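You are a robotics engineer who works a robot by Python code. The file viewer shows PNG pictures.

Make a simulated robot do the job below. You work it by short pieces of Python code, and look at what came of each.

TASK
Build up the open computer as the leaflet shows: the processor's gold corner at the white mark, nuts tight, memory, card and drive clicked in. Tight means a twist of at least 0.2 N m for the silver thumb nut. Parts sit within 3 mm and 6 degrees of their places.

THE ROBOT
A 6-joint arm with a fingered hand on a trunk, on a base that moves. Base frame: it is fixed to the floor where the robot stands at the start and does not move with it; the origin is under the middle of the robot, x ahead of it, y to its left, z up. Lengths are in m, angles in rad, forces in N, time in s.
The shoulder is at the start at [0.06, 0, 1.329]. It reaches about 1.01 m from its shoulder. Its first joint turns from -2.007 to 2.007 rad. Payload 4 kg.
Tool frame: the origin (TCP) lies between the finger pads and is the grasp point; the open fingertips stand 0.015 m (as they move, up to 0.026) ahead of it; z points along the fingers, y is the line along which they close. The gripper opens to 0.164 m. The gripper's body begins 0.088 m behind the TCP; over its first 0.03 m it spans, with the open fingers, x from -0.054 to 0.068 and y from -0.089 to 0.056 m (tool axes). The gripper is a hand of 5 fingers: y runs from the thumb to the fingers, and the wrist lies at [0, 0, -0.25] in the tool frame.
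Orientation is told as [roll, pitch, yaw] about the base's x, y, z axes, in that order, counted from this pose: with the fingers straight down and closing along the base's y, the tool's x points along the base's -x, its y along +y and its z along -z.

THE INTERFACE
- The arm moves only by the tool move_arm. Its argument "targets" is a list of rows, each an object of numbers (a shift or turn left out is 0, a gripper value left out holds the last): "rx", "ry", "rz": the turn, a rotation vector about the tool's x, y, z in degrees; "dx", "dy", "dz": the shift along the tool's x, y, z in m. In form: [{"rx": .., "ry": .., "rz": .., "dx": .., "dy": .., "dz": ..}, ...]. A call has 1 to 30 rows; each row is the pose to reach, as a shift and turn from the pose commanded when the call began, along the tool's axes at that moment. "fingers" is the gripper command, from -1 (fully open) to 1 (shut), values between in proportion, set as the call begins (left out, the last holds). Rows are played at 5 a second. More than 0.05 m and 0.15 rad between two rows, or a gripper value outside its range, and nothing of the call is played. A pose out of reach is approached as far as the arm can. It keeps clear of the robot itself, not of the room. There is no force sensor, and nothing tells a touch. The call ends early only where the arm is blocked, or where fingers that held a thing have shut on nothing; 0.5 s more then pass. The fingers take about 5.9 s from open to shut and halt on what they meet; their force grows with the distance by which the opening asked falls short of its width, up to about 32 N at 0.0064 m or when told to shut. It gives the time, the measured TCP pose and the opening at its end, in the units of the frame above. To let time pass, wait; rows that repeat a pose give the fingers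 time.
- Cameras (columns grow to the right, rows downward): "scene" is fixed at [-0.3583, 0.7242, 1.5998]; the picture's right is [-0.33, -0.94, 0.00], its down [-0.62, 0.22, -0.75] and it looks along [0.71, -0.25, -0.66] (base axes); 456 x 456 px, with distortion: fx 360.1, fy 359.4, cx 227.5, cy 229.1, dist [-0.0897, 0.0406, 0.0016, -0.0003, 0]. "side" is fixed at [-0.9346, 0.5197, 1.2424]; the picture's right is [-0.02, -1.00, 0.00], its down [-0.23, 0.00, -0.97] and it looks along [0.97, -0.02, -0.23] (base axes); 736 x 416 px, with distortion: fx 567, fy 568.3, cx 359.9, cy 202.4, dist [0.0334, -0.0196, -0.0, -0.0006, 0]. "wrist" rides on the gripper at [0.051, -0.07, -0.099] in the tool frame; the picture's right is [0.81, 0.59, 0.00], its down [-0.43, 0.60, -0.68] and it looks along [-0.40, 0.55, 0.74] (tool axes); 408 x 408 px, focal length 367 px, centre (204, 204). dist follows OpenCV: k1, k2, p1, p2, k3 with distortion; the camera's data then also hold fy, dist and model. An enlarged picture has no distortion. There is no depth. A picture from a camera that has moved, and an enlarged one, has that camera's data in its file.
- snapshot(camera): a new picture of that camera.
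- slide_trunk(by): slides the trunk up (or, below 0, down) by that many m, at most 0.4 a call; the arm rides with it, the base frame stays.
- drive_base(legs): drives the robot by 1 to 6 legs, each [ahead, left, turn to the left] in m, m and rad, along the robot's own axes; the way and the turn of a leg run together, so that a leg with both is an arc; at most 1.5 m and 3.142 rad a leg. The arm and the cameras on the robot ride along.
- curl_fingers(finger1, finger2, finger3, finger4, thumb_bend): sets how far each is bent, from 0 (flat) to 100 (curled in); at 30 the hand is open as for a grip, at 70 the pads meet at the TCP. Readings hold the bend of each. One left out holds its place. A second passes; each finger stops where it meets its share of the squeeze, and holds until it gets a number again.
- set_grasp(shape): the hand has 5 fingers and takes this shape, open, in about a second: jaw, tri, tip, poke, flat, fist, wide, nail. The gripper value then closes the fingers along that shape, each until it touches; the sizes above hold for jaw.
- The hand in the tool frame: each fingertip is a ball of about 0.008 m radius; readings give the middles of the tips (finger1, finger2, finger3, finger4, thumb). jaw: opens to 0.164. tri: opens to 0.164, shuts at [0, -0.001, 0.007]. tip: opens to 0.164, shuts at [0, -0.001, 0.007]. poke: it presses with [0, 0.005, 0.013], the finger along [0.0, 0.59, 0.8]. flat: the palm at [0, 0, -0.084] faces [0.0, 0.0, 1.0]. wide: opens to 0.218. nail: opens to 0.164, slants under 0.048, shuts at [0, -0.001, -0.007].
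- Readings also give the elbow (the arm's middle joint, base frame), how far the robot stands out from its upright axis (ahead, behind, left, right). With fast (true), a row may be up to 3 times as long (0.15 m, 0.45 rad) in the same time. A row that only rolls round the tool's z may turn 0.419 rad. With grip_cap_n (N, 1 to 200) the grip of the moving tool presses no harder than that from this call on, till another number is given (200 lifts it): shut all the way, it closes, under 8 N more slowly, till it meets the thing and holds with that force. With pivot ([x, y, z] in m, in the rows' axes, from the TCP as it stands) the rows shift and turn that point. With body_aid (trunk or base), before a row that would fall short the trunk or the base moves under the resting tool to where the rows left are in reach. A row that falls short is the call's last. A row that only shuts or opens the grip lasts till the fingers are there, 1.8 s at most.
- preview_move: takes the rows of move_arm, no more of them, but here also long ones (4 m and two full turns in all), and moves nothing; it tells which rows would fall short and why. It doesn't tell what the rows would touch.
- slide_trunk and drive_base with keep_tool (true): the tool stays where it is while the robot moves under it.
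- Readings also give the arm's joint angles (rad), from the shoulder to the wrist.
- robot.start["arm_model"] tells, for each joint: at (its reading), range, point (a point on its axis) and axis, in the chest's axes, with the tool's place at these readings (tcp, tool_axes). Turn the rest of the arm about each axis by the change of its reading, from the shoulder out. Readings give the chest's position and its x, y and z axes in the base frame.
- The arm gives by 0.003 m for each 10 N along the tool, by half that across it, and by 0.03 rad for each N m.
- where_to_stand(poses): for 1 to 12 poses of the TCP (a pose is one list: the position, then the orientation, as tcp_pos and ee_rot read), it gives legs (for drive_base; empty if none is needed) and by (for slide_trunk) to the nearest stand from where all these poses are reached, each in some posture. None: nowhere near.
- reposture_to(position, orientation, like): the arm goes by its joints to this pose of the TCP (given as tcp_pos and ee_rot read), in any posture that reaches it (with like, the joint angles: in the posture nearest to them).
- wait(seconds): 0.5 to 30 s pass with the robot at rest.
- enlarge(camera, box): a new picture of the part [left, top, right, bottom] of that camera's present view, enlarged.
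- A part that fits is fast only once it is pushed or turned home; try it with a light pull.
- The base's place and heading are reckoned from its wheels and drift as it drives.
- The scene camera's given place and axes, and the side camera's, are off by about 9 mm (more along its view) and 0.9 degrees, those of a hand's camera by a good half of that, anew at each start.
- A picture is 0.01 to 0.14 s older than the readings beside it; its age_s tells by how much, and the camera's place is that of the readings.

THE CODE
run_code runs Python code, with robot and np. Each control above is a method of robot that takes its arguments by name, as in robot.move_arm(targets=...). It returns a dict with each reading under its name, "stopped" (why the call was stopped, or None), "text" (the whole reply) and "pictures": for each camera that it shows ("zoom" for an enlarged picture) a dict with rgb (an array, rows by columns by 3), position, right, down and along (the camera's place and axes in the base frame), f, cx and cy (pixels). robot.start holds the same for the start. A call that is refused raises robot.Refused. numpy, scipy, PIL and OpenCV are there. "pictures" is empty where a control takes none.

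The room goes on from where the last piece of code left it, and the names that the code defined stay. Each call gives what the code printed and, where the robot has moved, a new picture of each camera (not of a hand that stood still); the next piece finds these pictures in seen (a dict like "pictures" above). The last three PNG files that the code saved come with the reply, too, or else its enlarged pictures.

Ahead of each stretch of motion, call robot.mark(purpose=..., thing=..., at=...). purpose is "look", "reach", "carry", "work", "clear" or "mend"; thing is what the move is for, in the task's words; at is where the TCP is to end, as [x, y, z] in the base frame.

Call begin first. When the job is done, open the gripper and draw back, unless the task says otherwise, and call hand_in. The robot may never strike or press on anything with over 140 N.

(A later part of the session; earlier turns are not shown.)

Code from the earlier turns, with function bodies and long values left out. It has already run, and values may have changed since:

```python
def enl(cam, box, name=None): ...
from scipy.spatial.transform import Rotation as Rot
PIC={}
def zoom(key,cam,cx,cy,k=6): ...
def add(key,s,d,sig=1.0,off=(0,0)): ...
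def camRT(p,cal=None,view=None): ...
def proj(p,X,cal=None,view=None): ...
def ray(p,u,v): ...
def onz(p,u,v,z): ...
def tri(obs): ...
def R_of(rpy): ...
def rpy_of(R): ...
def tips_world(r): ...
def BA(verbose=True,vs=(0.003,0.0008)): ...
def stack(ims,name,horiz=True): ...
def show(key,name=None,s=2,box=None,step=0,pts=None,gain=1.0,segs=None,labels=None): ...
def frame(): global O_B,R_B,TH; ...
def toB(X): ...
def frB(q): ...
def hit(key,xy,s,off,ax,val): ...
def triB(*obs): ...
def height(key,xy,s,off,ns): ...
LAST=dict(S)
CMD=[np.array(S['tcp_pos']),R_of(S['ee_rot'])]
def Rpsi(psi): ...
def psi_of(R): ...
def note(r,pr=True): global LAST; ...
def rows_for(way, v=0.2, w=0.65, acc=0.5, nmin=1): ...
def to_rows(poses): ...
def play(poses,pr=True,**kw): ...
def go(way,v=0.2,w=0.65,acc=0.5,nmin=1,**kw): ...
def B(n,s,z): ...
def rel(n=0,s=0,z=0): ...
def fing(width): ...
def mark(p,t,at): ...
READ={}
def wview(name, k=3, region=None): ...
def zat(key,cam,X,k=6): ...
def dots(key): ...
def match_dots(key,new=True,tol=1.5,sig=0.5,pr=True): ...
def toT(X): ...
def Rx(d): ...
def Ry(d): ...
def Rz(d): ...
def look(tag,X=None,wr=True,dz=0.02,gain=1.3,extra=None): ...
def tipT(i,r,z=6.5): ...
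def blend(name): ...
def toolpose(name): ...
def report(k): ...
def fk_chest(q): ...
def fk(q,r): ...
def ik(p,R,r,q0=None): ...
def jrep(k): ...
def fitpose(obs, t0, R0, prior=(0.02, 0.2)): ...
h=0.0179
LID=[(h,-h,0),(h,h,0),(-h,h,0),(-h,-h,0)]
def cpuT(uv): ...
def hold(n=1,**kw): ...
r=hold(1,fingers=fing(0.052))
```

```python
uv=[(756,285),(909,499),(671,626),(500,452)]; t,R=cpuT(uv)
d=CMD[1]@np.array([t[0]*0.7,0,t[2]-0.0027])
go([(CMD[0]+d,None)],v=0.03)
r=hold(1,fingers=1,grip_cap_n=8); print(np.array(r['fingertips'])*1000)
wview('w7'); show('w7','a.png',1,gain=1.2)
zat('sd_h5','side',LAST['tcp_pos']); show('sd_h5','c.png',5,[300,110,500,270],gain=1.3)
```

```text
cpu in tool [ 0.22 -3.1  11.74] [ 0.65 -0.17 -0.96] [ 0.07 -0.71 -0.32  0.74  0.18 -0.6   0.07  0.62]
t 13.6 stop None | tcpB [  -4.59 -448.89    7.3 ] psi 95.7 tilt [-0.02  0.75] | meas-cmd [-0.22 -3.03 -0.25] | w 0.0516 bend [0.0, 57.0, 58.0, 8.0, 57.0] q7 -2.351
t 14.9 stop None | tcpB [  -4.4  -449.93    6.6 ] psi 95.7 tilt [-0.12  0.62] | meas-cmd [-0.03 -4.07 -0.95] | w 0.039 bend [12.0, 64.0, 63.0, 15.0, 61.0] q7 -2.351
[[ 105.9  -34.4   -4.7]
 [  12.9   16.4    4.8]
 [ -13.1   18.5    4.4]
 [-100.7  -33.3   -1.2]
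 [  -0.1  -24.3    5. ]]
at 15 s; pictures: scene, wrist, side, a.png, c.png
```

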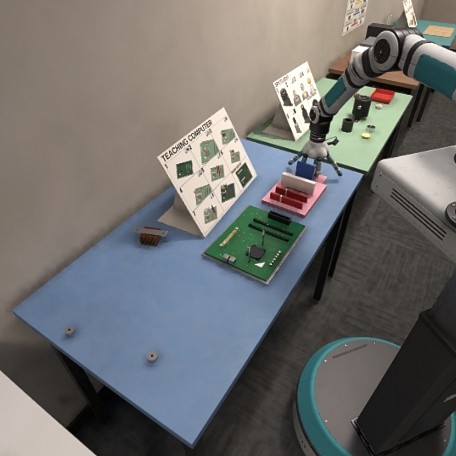

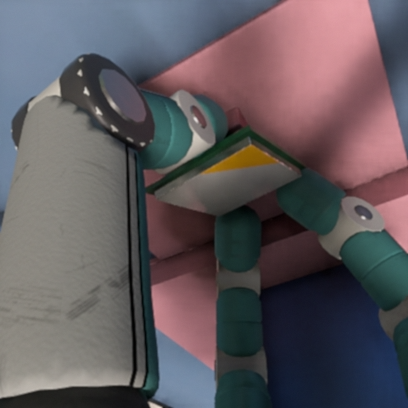

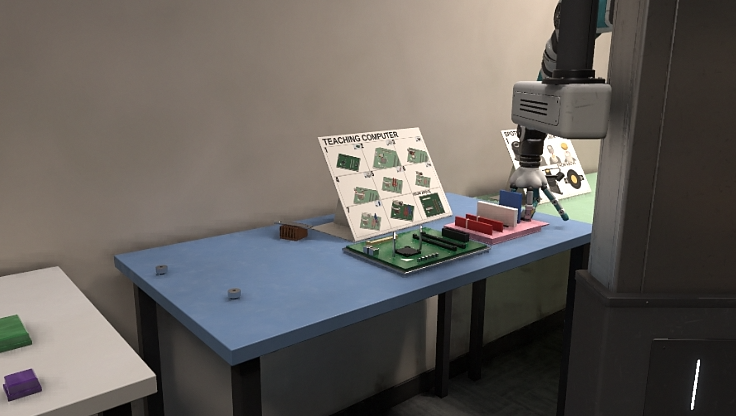

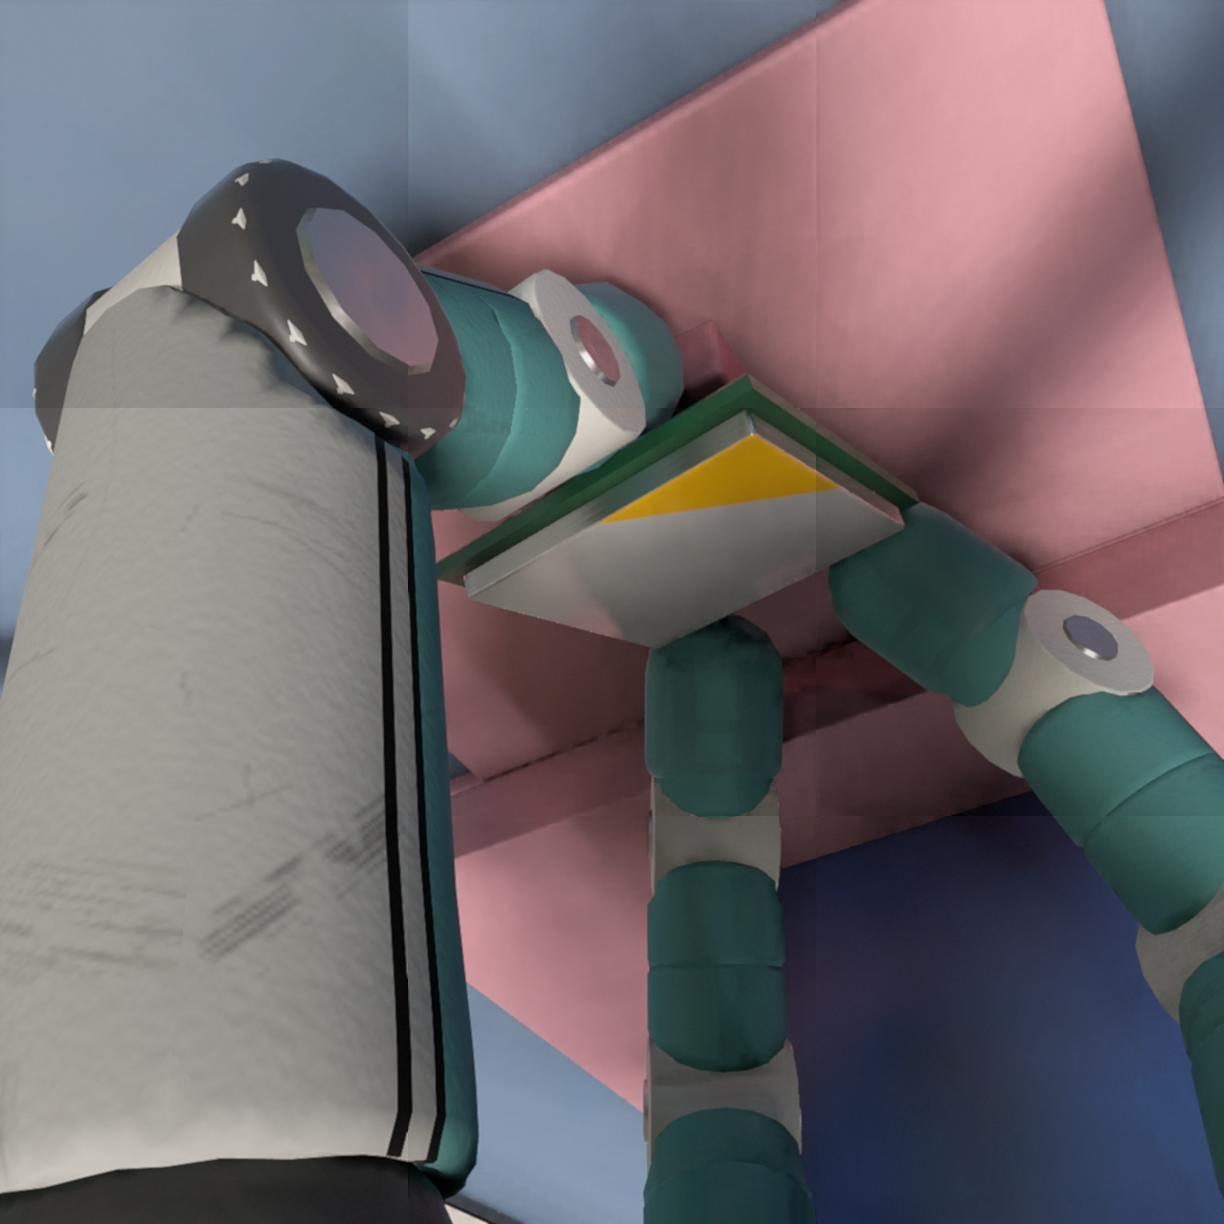

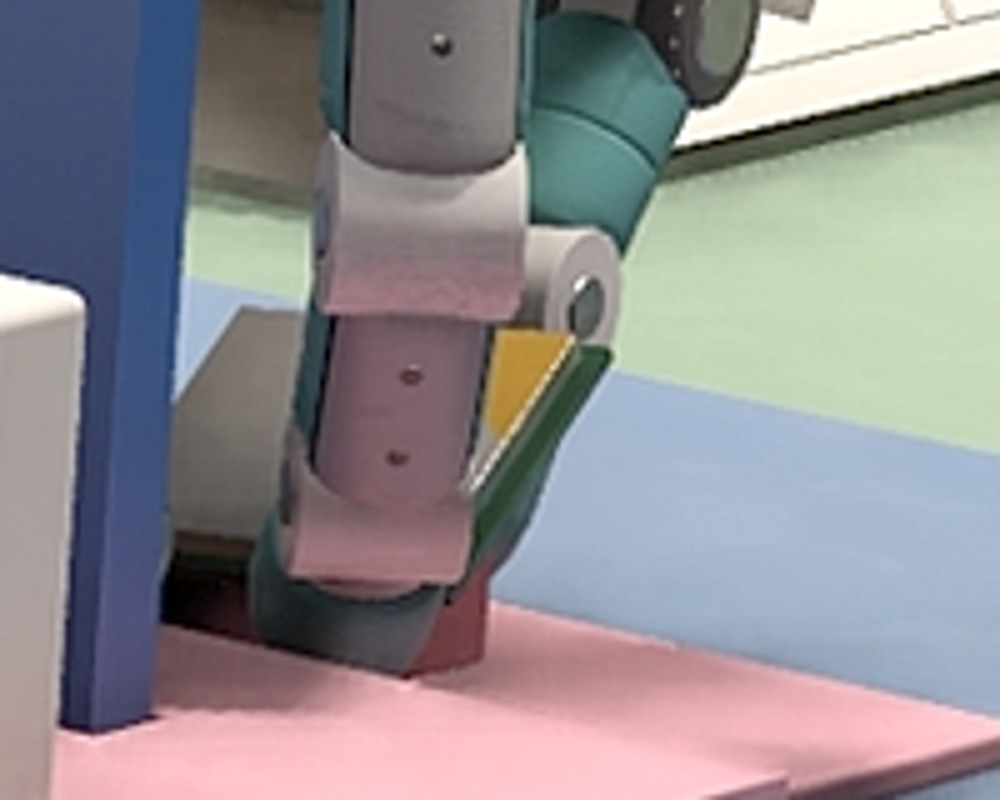

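```python
SUB=[(.02,-.02,.0026),(.02,.02,.0026),(-.02,.02,.0026),(-.02,-.02,.0026)]
obs=[('T',LID[0],(753,434),1),('T',LID[1],(902,528),1),('T',LID[2],(655,648),2),('T',LID[3],(467,595),1),('T',SUB[0],(750,386),2)]
t,R,e=fitpose(obs,np.array([0,0,-.005]),Rx(30),(0.05,1)); print(t*1000,np.degrees(Rot.from_matrix(R).as_rotvec()),e)
for m in SUB: print((t+R@m)*1000)
for i in [1,2,4]: print('tip in cpu frame',(np.array(LAST['fingertips'][i])-t)@R*1000)
for k in ['w3','w4','w5','w6','w7']:
    r=READ[k][0]; print(k,toB(fk(np.array(r['joint angles']),r)[0])*1000,toB(READ[k][1])*1000)
# first try
obs=[('T',LID[0],(776,315),1),('T',SUB[0],(779,274),1),('T',(h,-h+.0179,0),(857,431),1)]
print(hit('w3',(715,300),1,(0,0),2,-12.5))
```

```text
[-1.54 -4.95 -4.63] [27.86  3.88 -3.76] [-0.71 -1.09  0.11  0.16 -0.1  -0.38 -0.01  0.25  1.31  1.73]
[ 16.92 -24.75 -13.24]
[20.09 10.53  5.34]
[-19.74  12.41   8.56]
[-22.91 -22.87 -10.02]
tip in cpu frame [12.61 24.36 -0.98]
tip in cpu frame [-13.34  23.97  -3.6 ]
tip in cpu frame [  1.56 -12.48  17.64]
w3 [  -6.01 -448.89   12.79] [  -4.2  -446.     11.59]
w4 [  -6.2  -448.68   13.73] [  -4.2  -446.     11.59]
w5 [  -5.65 -447.83   18.56] [  -4.2  -446.     16.59]
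w6 [  -6.96 -448.14   17.22] [  -4.2  -446.     16.59]
w7 [  -5.6  -449.94    8.89] [  -4.37 -445.86    7.56]
[ -12.46 -465.06  -12.5 ]
at 15 s; pictures: none, as the robot has not moved
```

```python
r=hold(1,fingers=fing(0.052)); print(np.array(r['fingertips'])*1000)
wview('w8'); show('w8','a.png',1,gain=1.2,pts=proj('T',np.array(r['fingertips'])))
```

```text
t 16.4 stop None | tcpB [  -5.11 -448.09    8.2 ] psi 95.7 tilt [-0.39  1.  ] | meas-cmd [-0.74 -2.23  0.65] | w 0.0535 bend [0.0, 58.0, 58.0, 9.0, 56.0] q7 -2.354
[[ 111.   -35.8  -10.2]
 [  20.1   26.6    6.6]
 [ -19.1   26.8    6.5]
 [-107.7  -35.    -6.6]
 [   0.1  -33.7    6.3]]
at 16 s; pictures: scene, wrist, side, a.png
```

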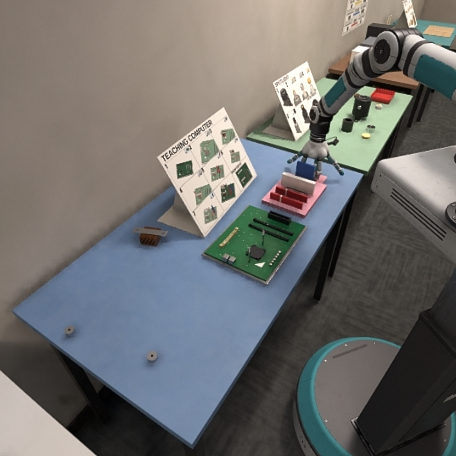

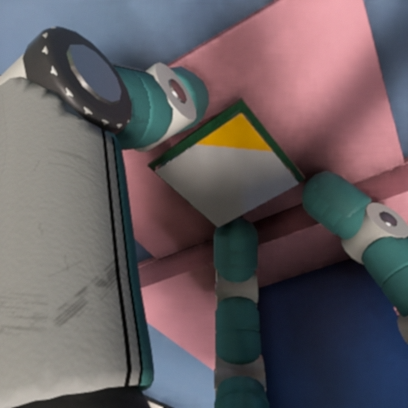

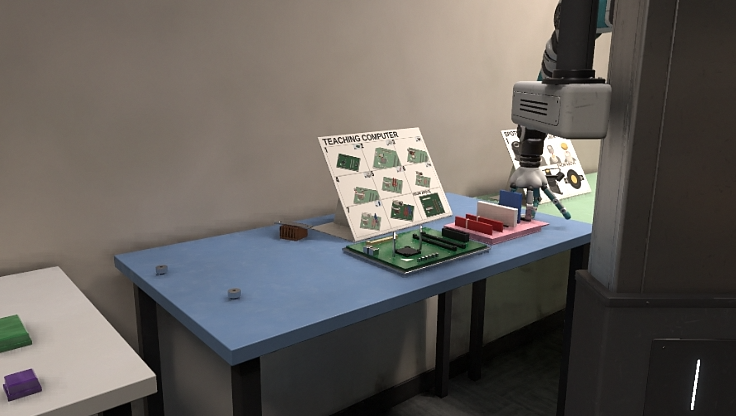

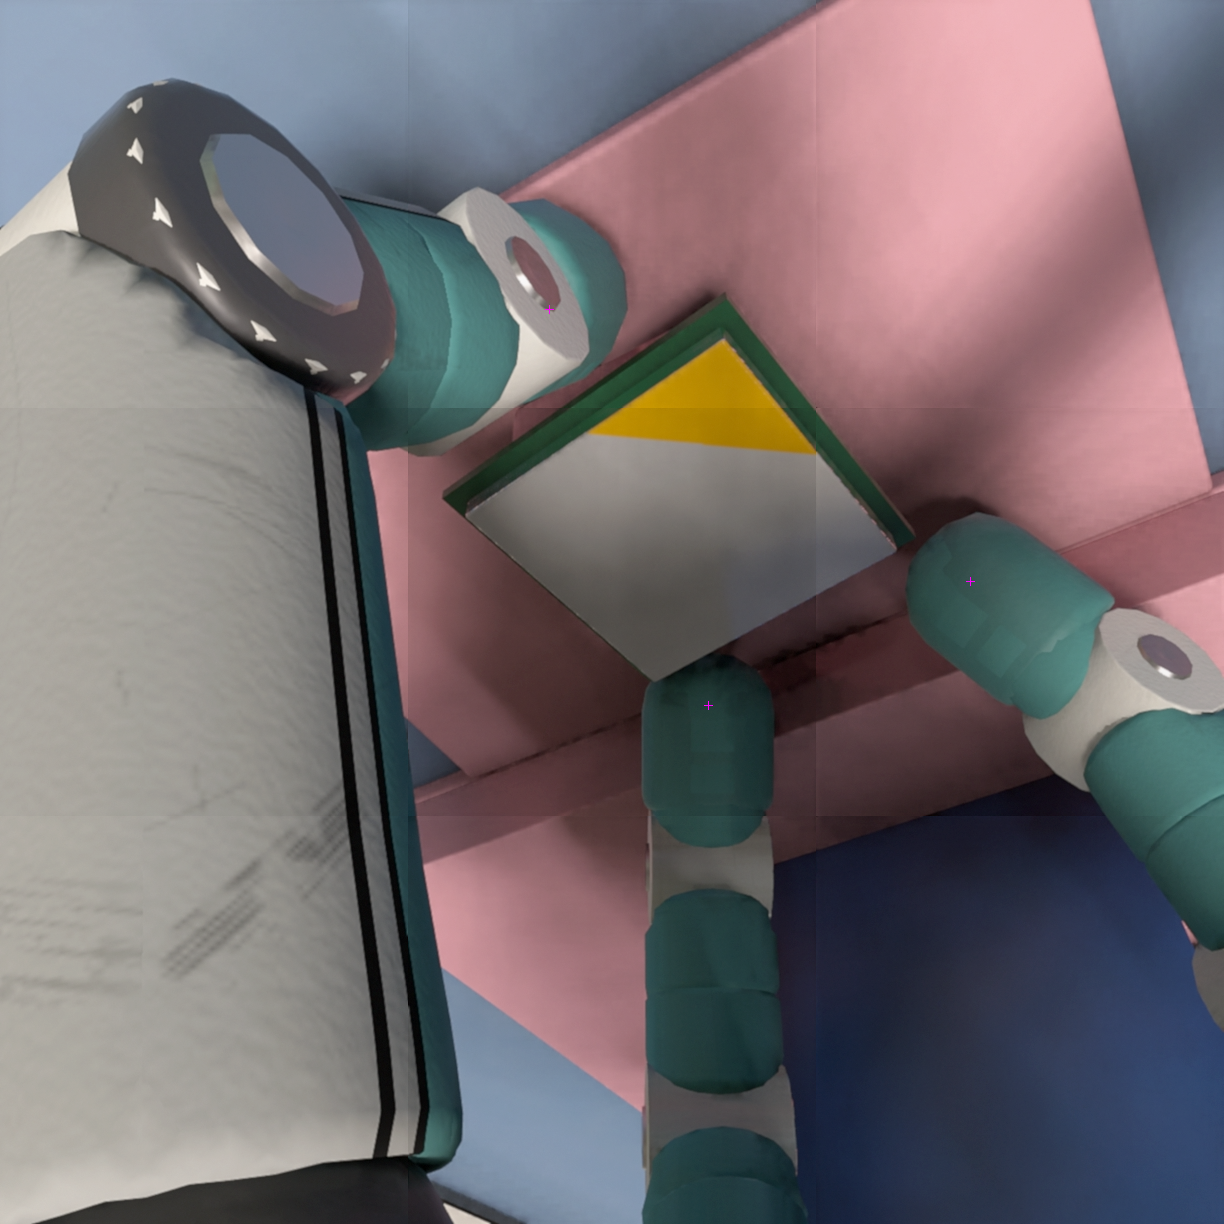

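```python
uv=[(723,338),(895,551),(654,682),(466,514)]; t,R=cpuT(uv)
for i in [1,2,4]: print('tip in cpu frame',(np.array(LAST['fingertips'][i])-t)@R*1000)
```

```text
cpu in tool [-3.37 -3.7   2.82] [ 0.37 -0.45 -2.65] [ 0.01 -0.01  0.02  0.02 -0.07 -0.01  0.04 -0.  ]
tip in cpu frame [22.08 31.38  3.4 ]
tip in cpu frame [-17.09  29.77   3.61]
tip in cpu frame [  4.88 -29.78   3.64]
at 16 s; pictures: none, as the robot has not moved
```

```python
d=CMD[1]@np.array([-3.2,-0.7,-1.6])/1000
go([(CMD[0]+d,CMD[1]@Rz(-2.6))],v=0.02)
wview('w9',region=[400,270,950,700]); 
r=hold(1,fingers=1,grip_cap_n=2); print(np.array(r['fingertips'])*1000)
wview('w10'); stack([show('w9',None,1,[300,200,1100,850],gain=1.2),show('w10',None,1,[300,200,1100,850],gain=1.2,pts=proj('T',np.array(r['fingertips'])))],'a.png')
zat('sd_h5','side',LAST['tcp_pos']); show('sd_h5','c.png',5,[300,110,500,270],gain=1.3)
```

```text
t 17.2 stop None | tcpB [  -0.36 -448.54   10.3 ] psi 98.1 tilt [-0.06  1.21] | meas-cmd [ 0.76 -2.27  1.16] | w 0.0531 bend [0.0, 58.0, 57.0, 1.0, 56.0] q7 -2.402
t 18.5 stop None | tcpB [  -0.43 -447.98    9.9 ] psi 98.2 tilt [-0.29  1.23] | meas-cmd [ 0.69 -1.7   0.76] | w 0.041 bend [11.0, 60.0, 61.0, 10.0, 59.0] q7 -2.402
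[[ 106.7  -35.3   -6.7]
 [  15.2   24.     6.2]
 [ -16.2   22.3    7.1]
 [-107.3  -34.7   -6.1]
 [   0.7  -29.9    6.3]]
at 19 s; pictures: scene, wrist, side, a.png, c.png
```

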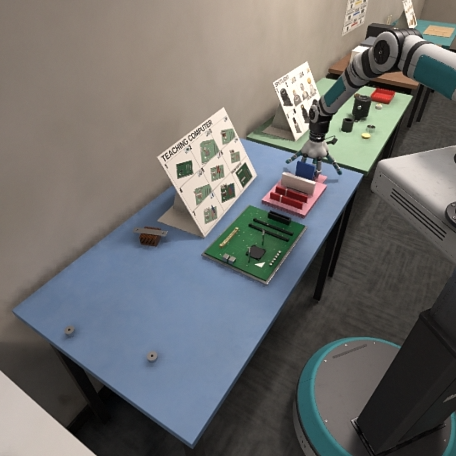

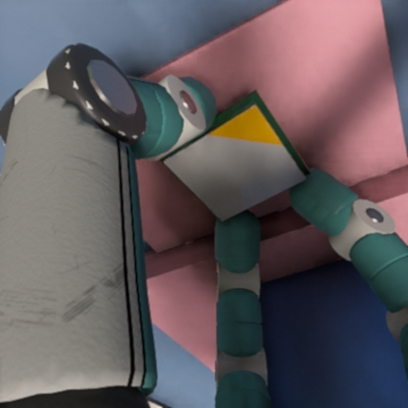

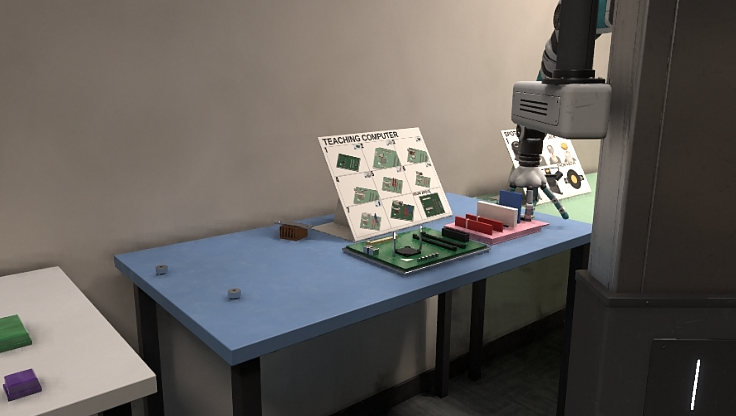

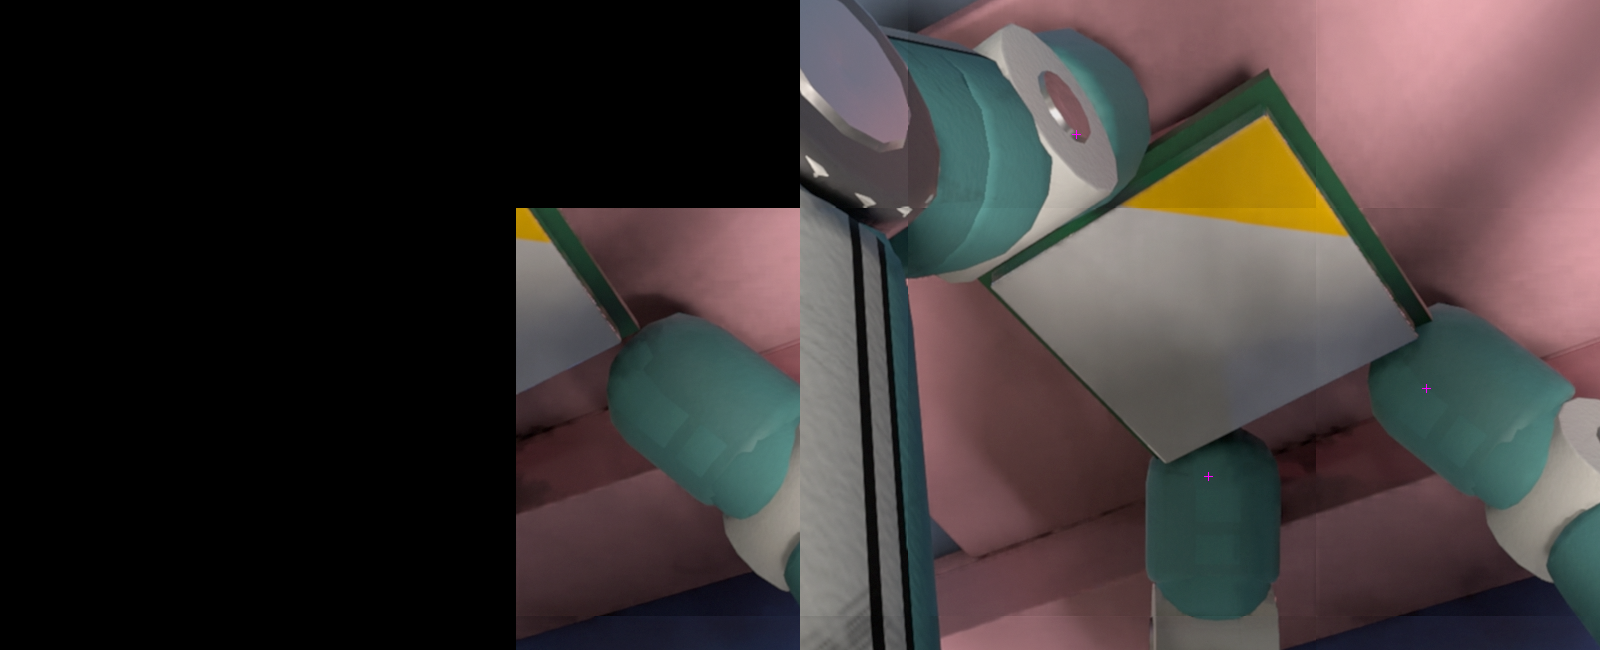

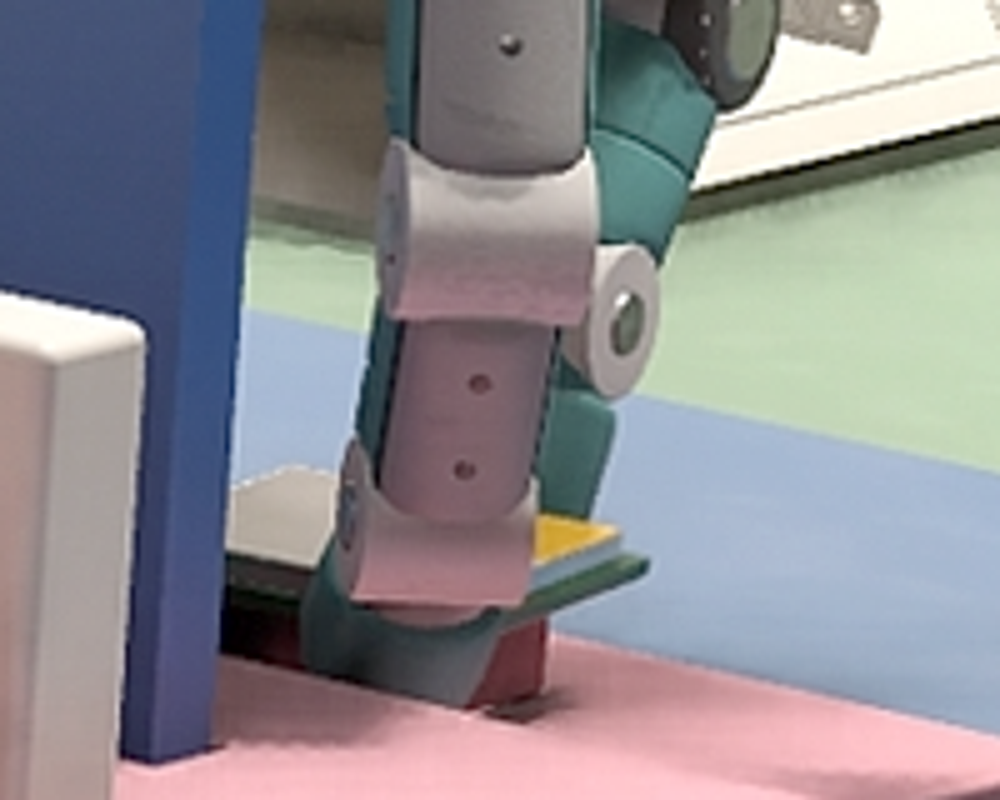

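```python
uv=[(1267-500,315),(1417-500,538),(1166-500,662),(991-500,487)]; cpuT(uv)
def gold(r):
    a=r['pictures']['wrist']['rgb'].astype(float)[60:260,130:330]
    m=(a[...,0]>110)&(a[...,2]<0.35*a[...,0])&(a[...,1]>0.55*a[...,0]); y,x=np.nonzero(m)
    return np.array([x.mean()+130,y.mean()+60,m.sum()])
g0=gold(LAST); print(g0)
mark('carry','processor',B(-27,62,25))
r=go([(rel(z=8),None)],v=0.03); g=gold(r); print(g)
if np.linalg.norm(g[:2]-g0[:2])<4:
    r=go([(rel(s=-6,z=40),None),(rel(s=-6,z=105),None)],v=0.1); print(gold(r))
print(np.array(r['fingertips'])*1000)
wview('w11'); show('w11','a.png',1,gain=1.2)
```

```text
cpu in tool [ 0.38 -3.93  3.61] [ 1.67 -0.9   0.49] [-0.08  0.72  0.25 -0.7  -0.05  0.66 -0.11 -0.71]
Traceback (most recent call last):
  File "code35", line 7, in <module>
    g0=gold(LAST); print(g0)
  File "code35", line 4, in gold
    a=r['pictures']['wrist']['rgb'].astype(float)[60:260,130:330]
      ~~~~~~~~~~~~~^^^^^^^^^
KeyError: 'wrist'
at 19 s; pictures: none, as the robot has not moved
```

```python
def snap(c='wrist'): return robot.snapshot(camera=c)
g0=gold(snap()); print(g0)
mark('carry','processor',B(-27,62,25))
r=go([(rel(z=8),None)],v=0.03); g=gold(snap()); print(g)
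if np.linalg.norm(g[:2]-g0[:2])<4:
    r=go([(rel(s=-6,z=40),None),(rel(s=-6,z=105),None)],v=0.1); print(gold(snap()))
print(np.array(r['fingertips'])*1000)
wview('w11'); show('w11','a.png',1,gain=1.2)
```

```text
[ 248.15  127.61 1357.  ]
t 19.6 stop None | tcpB [  -1.28 -448.58   16.  ] psi 98.2 tilt [-0.29  1.23] | meas-cmd [-0.17 -2.3  -1.14] | w 0.0397 bend [12.0, 61.0, 62.0, 10.0, 60.0] q7 -2.4
[ 248.53  117.81 1134.  ]
[[ 106.2  -33.4   -5. ]
 [  16.    21.2    6.5]
 [ -15.    19.9    5.5]
 [-107.4  -35.    -6.6]
 [  -0.1  -27.3    6.1]]
at 20 s; pictures: scene, wrist, side, a.png
```

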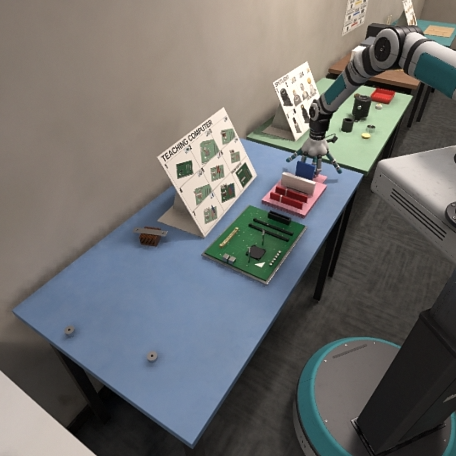

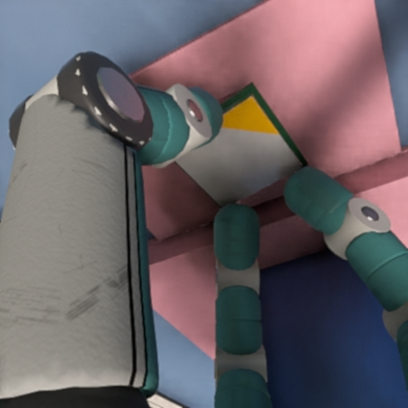

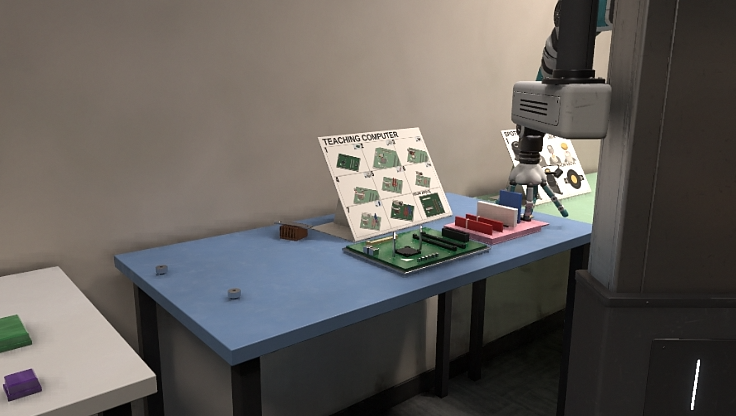

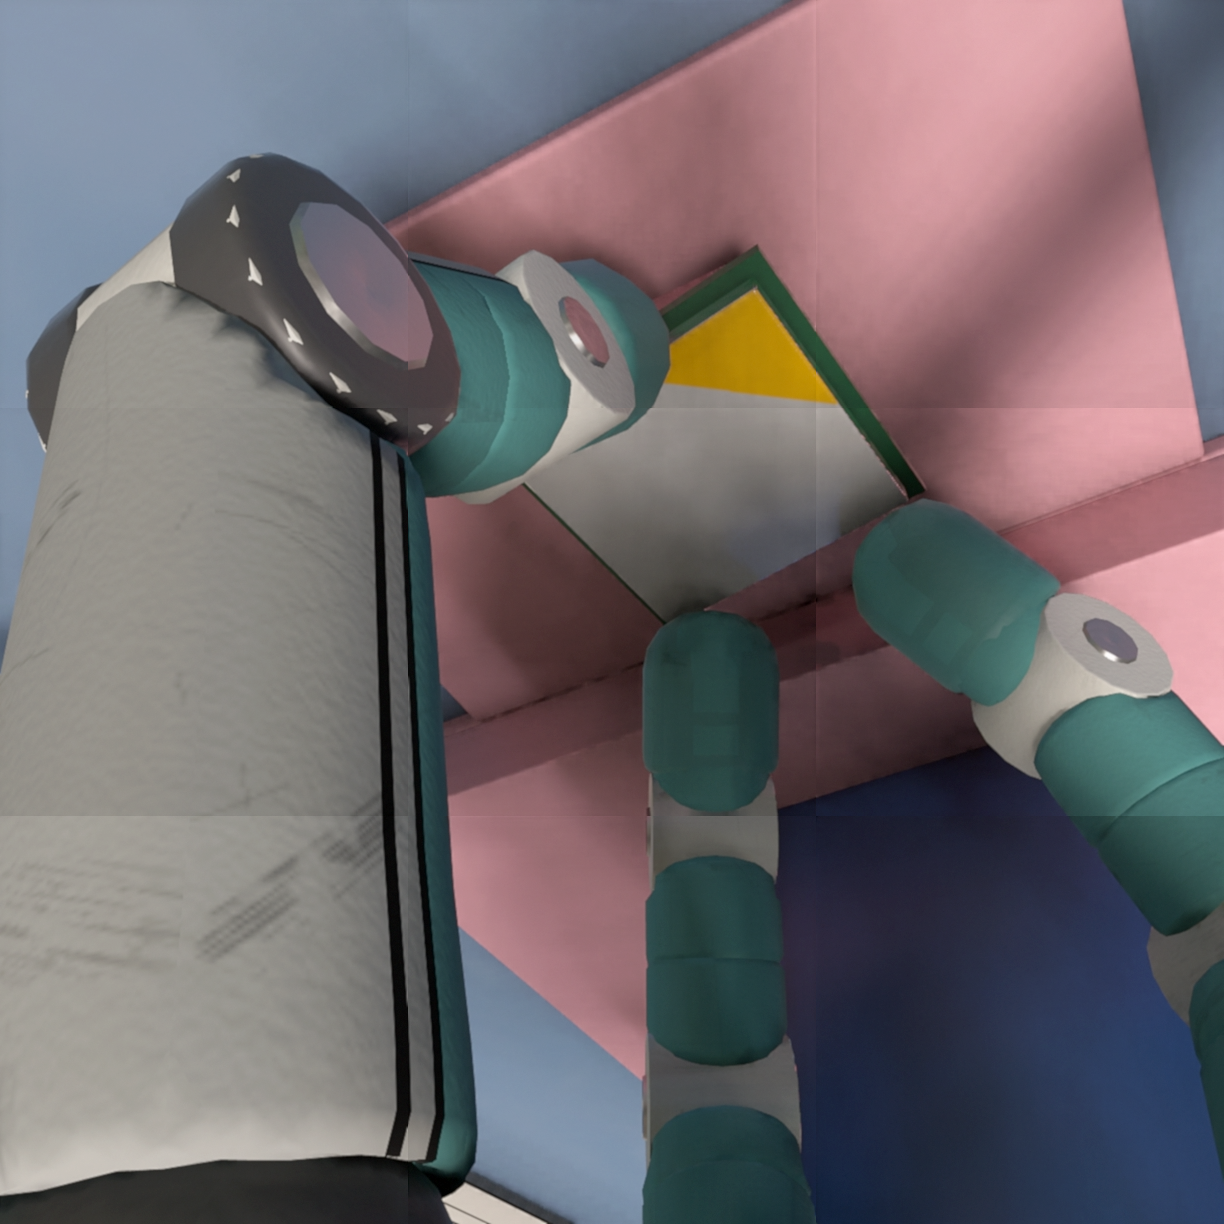

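```python
p=PIC['sd_h5']; zat('sd_h6','side',READ['w10'][0]['tcp_pos']); print(p['cx'],p['cy'],PIC['sd_h6']['cx'],PIC['sd_h6']['cy'])
stack([show('sd_h5',None,7,[335,190,450,265],gain=1.5),show('sd_h6',None,7,[335,190,450,265],gain=1.5)],'a.png')
obs=[('T',LID[0],(755,290),1),('T',LID[1],(908,498),1),('T',SUB[0],(757,250),1),('T',(h,0,0),(836,403),1)]
t,R,e=fitpose(obs,np.array([0,0,.011]),Rx(1),(0.05,0.01)); print(t*1000,np.degrees(Rot.from_matrix(R).as_rotvec()),e)
for k in ['w8','w9','w10','w11']:
    r=READ[k][0]; print(k,toB(fk(np.array(r['joint angles']),r)[0])*1000,toB(READ[k][1])*1000)
show('sd_h1','b.png',8,[215,160,320,310],gain=1.5)
show('w10','c.png',3,[620,460,1100,760],gain=1.6)
```

```text
-620.7 135.3 -620.7 135.3
[-0.1  -2.65 12.15] [ 1.6  -0.07 -1.3 ] [-0.81 -1.36 -0.82  1.07  0.89  1.26  0.68 -0.89]
w8 [  -6.42 -448.06    9.15] [  -4.37 -445.86    7.56]
w9 [  -3.6  -448.61   10.05] [  -1.12 -446.28    9.14]
w10 [  -4.14 -448.32   10.05] [  -1.12 -446.28    9.14]
w11 [  -2.14 -448.27   18.55] [  -1.12 -446.28   17.14]
at 20 s; pictures: a.png, b.png, c.png
```

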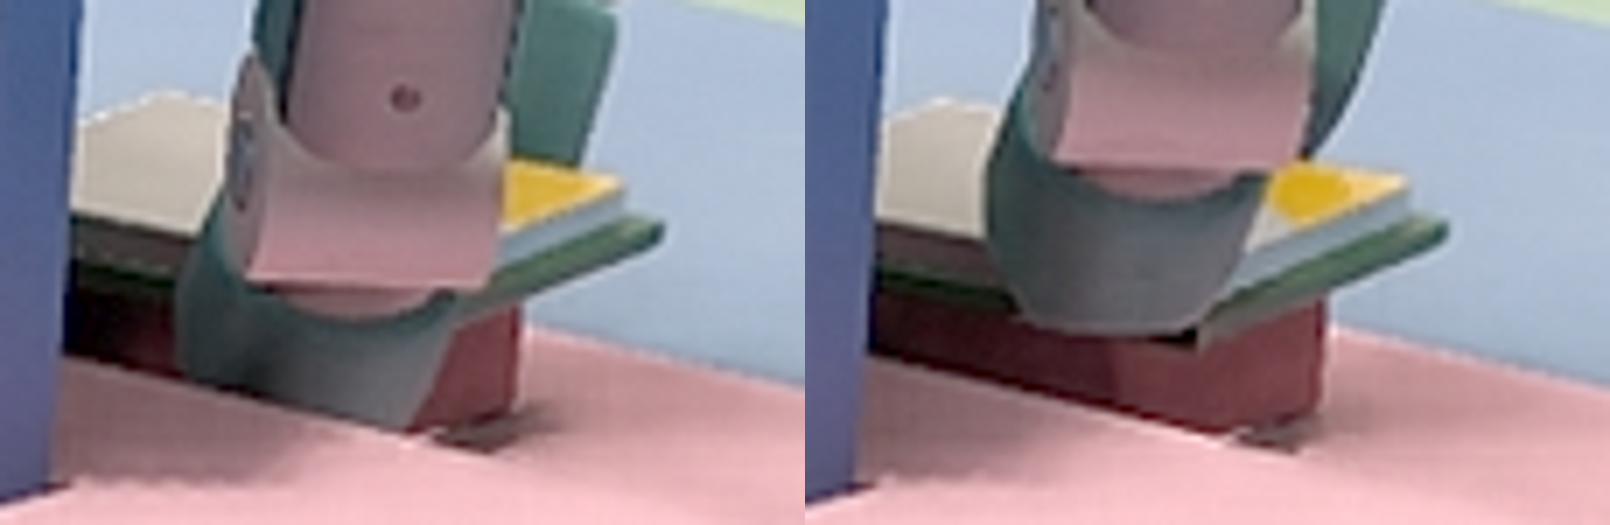

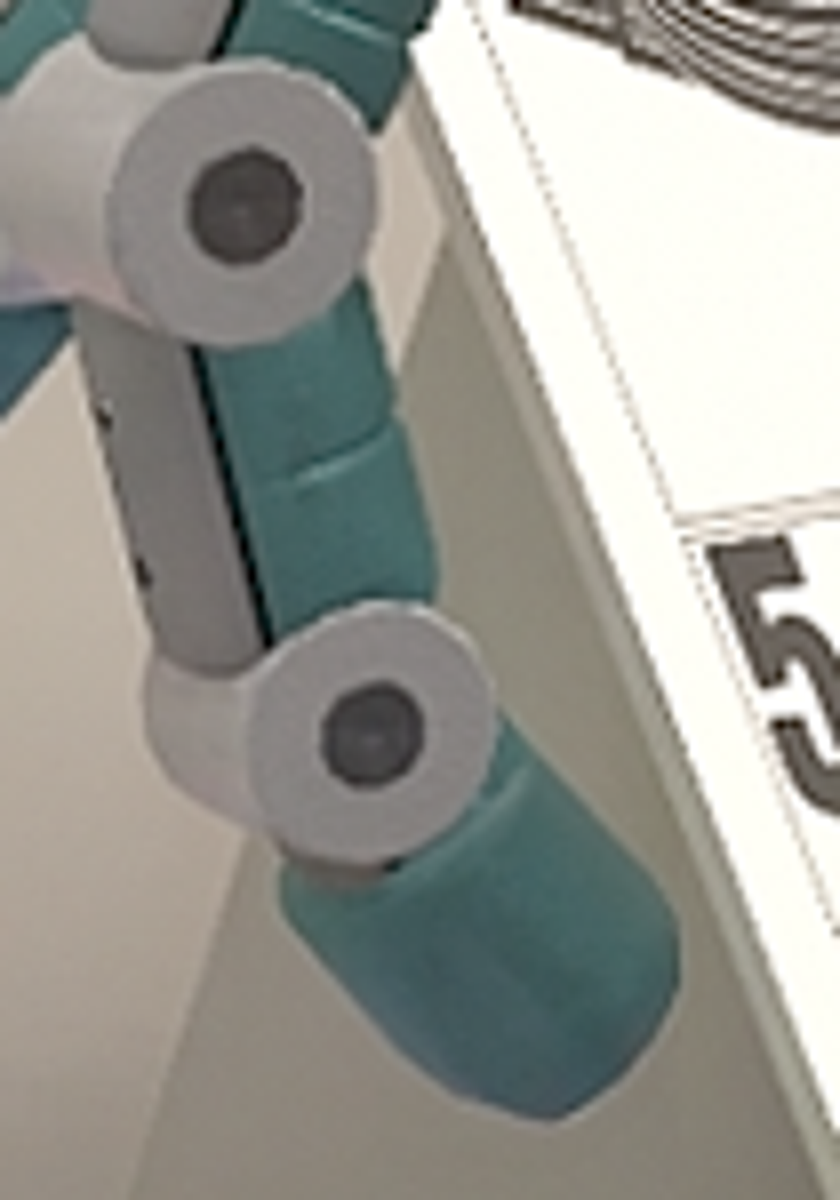

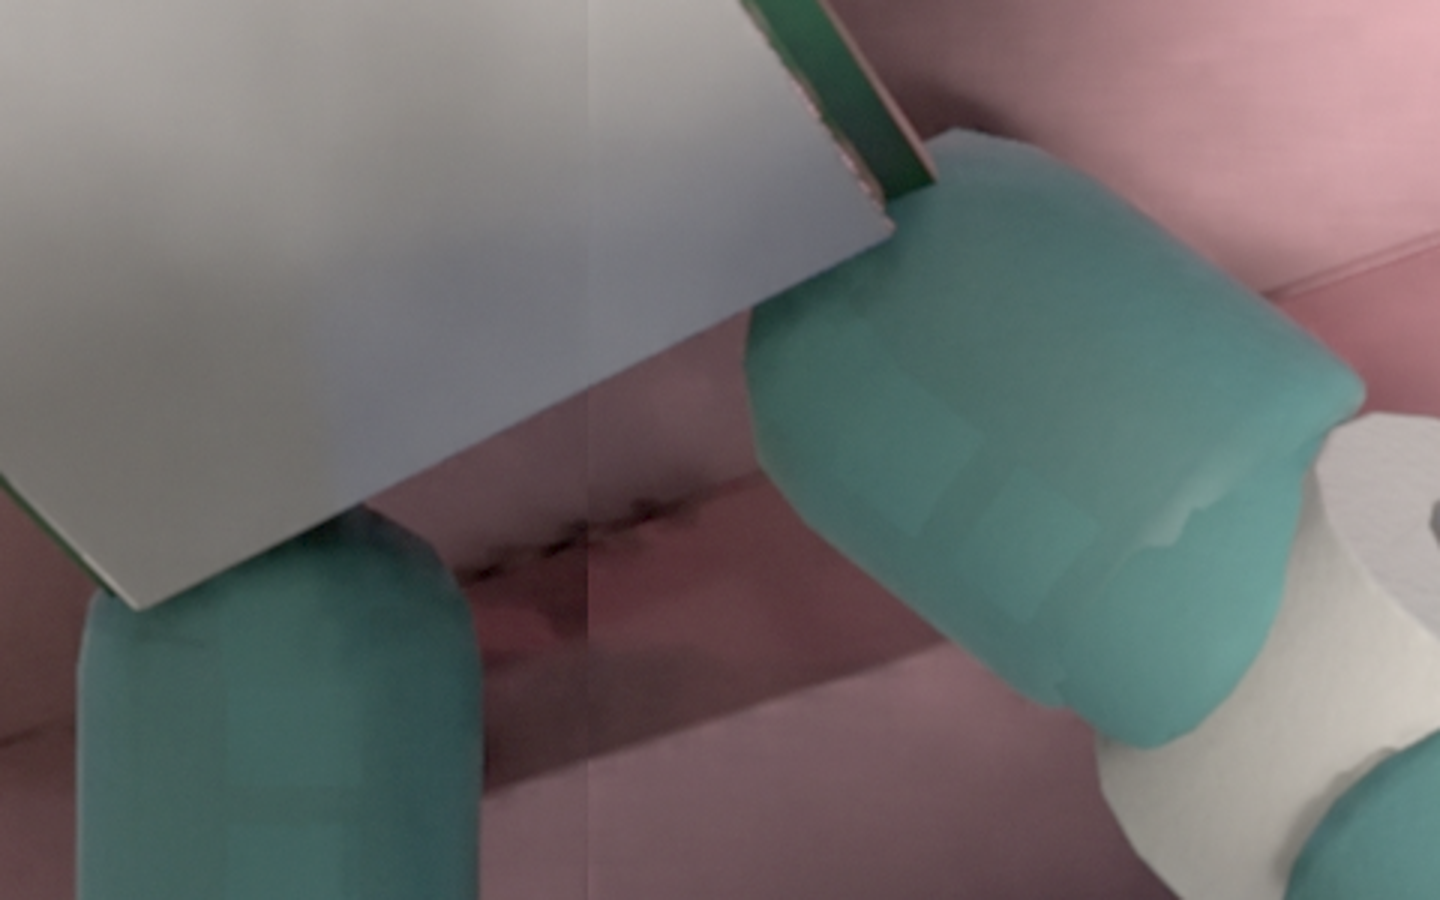

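```python
mark('mend','processor',rel(z=-8))
r=hold(1,fingers=fing(0.050))
d=CMD[1]@np.array([0,0.3,8.2])/1000
go([(CMD[0]+d,None)],v=0.03)
wview('w12')
r=hold(1,fingers=1,grip_cap_n=5); print(np.array(r['fingertips'])*1000)
wview('w13'); stack([show('w12',None,1,[300,200,1100,850],gain=1.2),show('w13',None,1,[300,200,1100,850],gain=1.2,pts=proj('T',np.array(r['fingertips'])))],'a.png')
zat('sd_h5','side',LAST['tcp_pos']); show('sd_h5','c.png',5,[300,110,500,270],gain=1.3)
```

```text
t 20.8 stop None | tcpB [  -1.28 -448.58   16.  ] psi 98.2 tilt [-0.29  1.23] | meas-cmd [-0.17 -2.3  -1.14] | w 0.0524 bend [0.0, 57.0, 58.0, 4.0, 57.0] q7 -2.4
t 21.7 stop None | tcpB [  -1.55 -448.11    8.1 ] psi 98.2 tilt [-0.29  1.23] | meas-cmd [-0.38 -2.27 -0.85] | w 0.0519 bend [0.0, 57.0, 58.0, 4.0, 57.0] q7 -2.4
t 23.0 stop None | tcpB [  -1.8  -447.78    7.9 ] psi 98.2 tilt [-0.29  1.23] | meas-cmd [-0.63 -1.95 -1.05] | w 0.0433 bend [12.0, 60.0, 60.0, 13.0, 60.0] q7 -2.4
[[ 106.1  -34.3   -5. ]
 [  16.9   24.1    5.5]
 [ -17.5   23.8    5.8]
 [-104.8  -33.8   -4.1]
 [   0.   -27.6    5.7]]
at 23 s; pictures: scene, wrist, side, a.png, c.png
```

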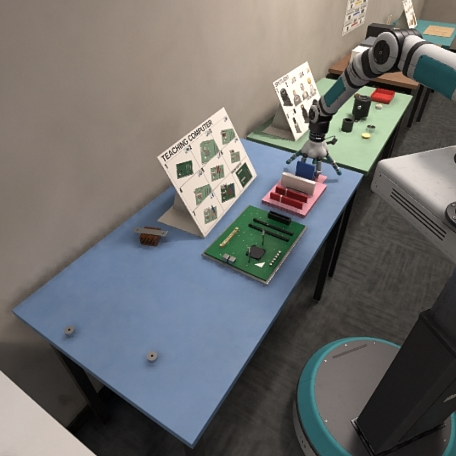

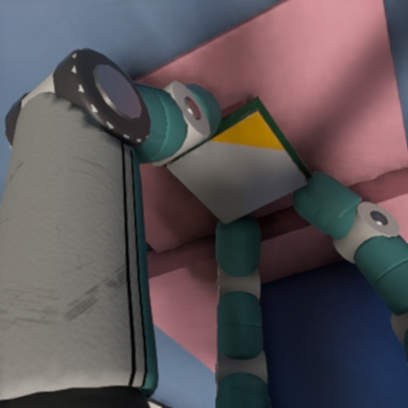

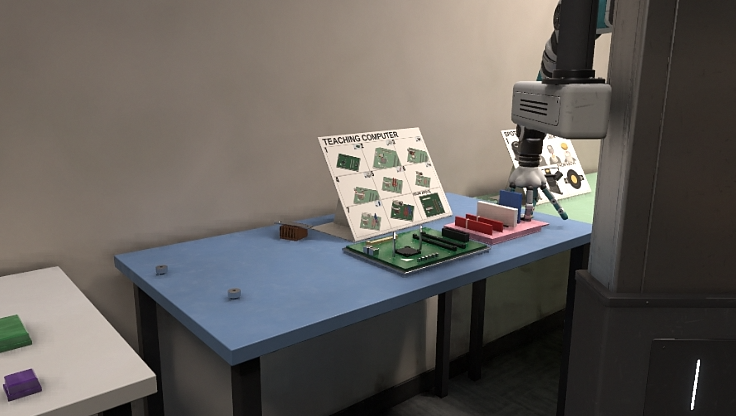

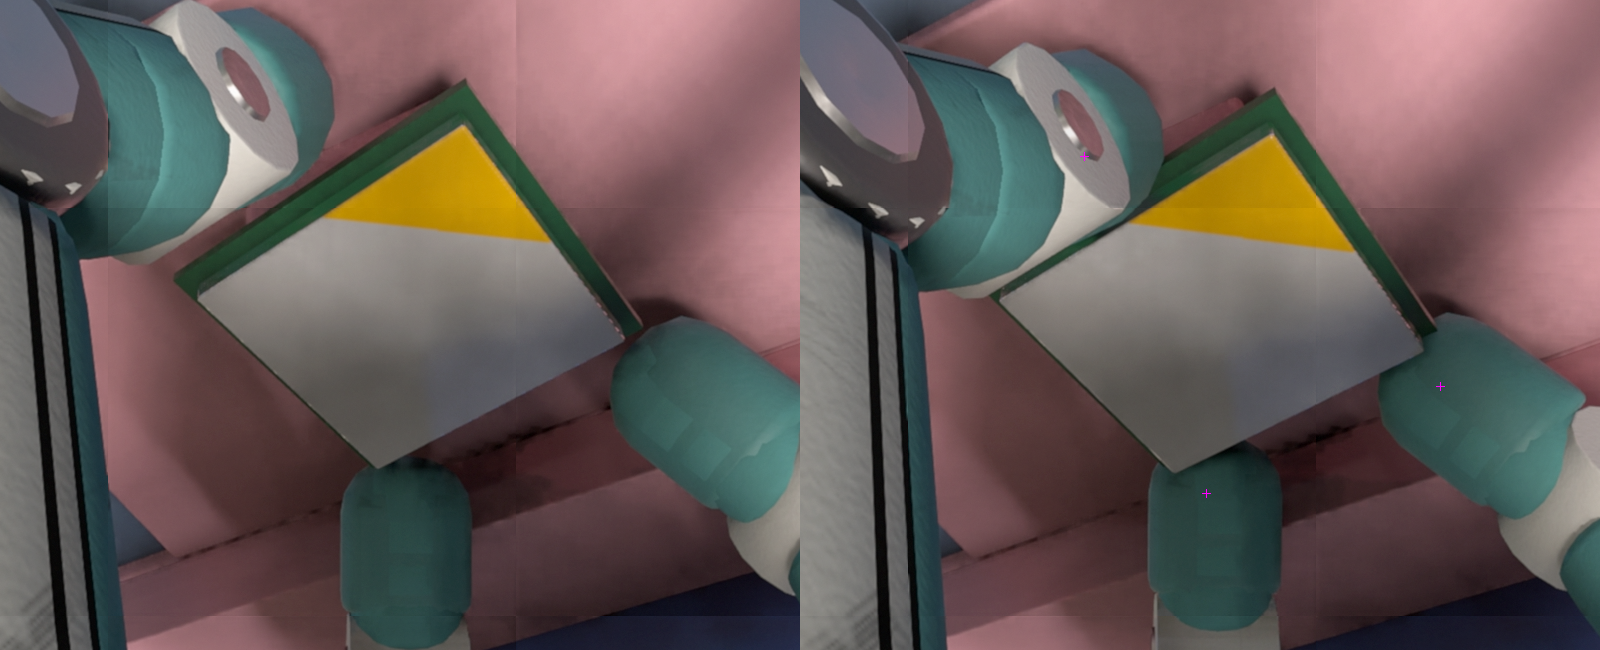

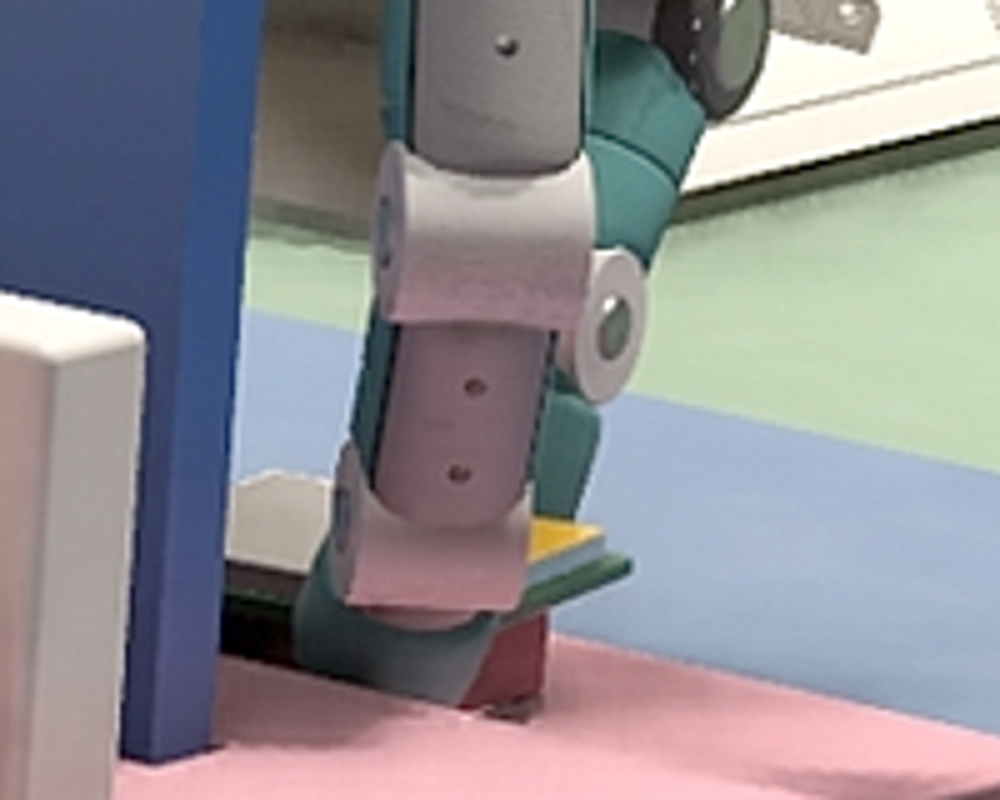

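```python
cpuT([(763,325),(924,540),(676,668),(497,498)])
cpuT([(772,334),(923,551),(674,672),(499,501)])
g0=gold(snap()); print(g0)
mark('carry','processor',B(-27,62,25))
r=go([(rel(z=3),None)],v=0.01); g=gold(snap()); print(g)
if np.linalg.norm(g[:2]-g0[:2])<1.5:
    r=go([(rel(z=6),None)],v=0.02); print(gold(snap()))
print(np.array(r['fingertips'])*1000)
wview('w14'); show('w14','a.png',1,gain=1.2)
zat('sd_h6','side',LAST['tcp_pos']); show('sd_h6','c.png',5,[300,110,500,270],gain=1.3)
```

```text
cpu in tool [ 0.21 -2.66  3.74] [ 1.32 -0.12 -1.5 ] [ 0.28 -0.13 -0.54  0.24  0.71 -0.07 -0.41 -0.03]
cpu in tool [ 0.03 -2.    3.3 ] [ 1.64  0.05 -0.06] [-0.17  0.37  0.33 -0.42 -0.34  0.39  0.17 -0.35]
[ 250.63  133.47 1313.  ]
t 23.9 stop None | tcpB [  -2.03 -448.88   13.1 ] psi 98.2 tilt [-0.29  1.23] | meas-cmd [-0.86 -3.04  1.15] | w 0.0411 bend [16.0, 60.0, 60.0, 22.0, 60.0] q7 -2.4
[ 251.64  135.02 1154.  ]
[[100.7 -32.9   0.7]
 [ 17.2  23.5   5.9]
 [-16.3  23.2   6.8]
 [-95.4 -31.5   1.3]
 [  0.5 -26.9   6.3]]
at 24 s; pictures: scene, wrist, side, a.png, c.png
```

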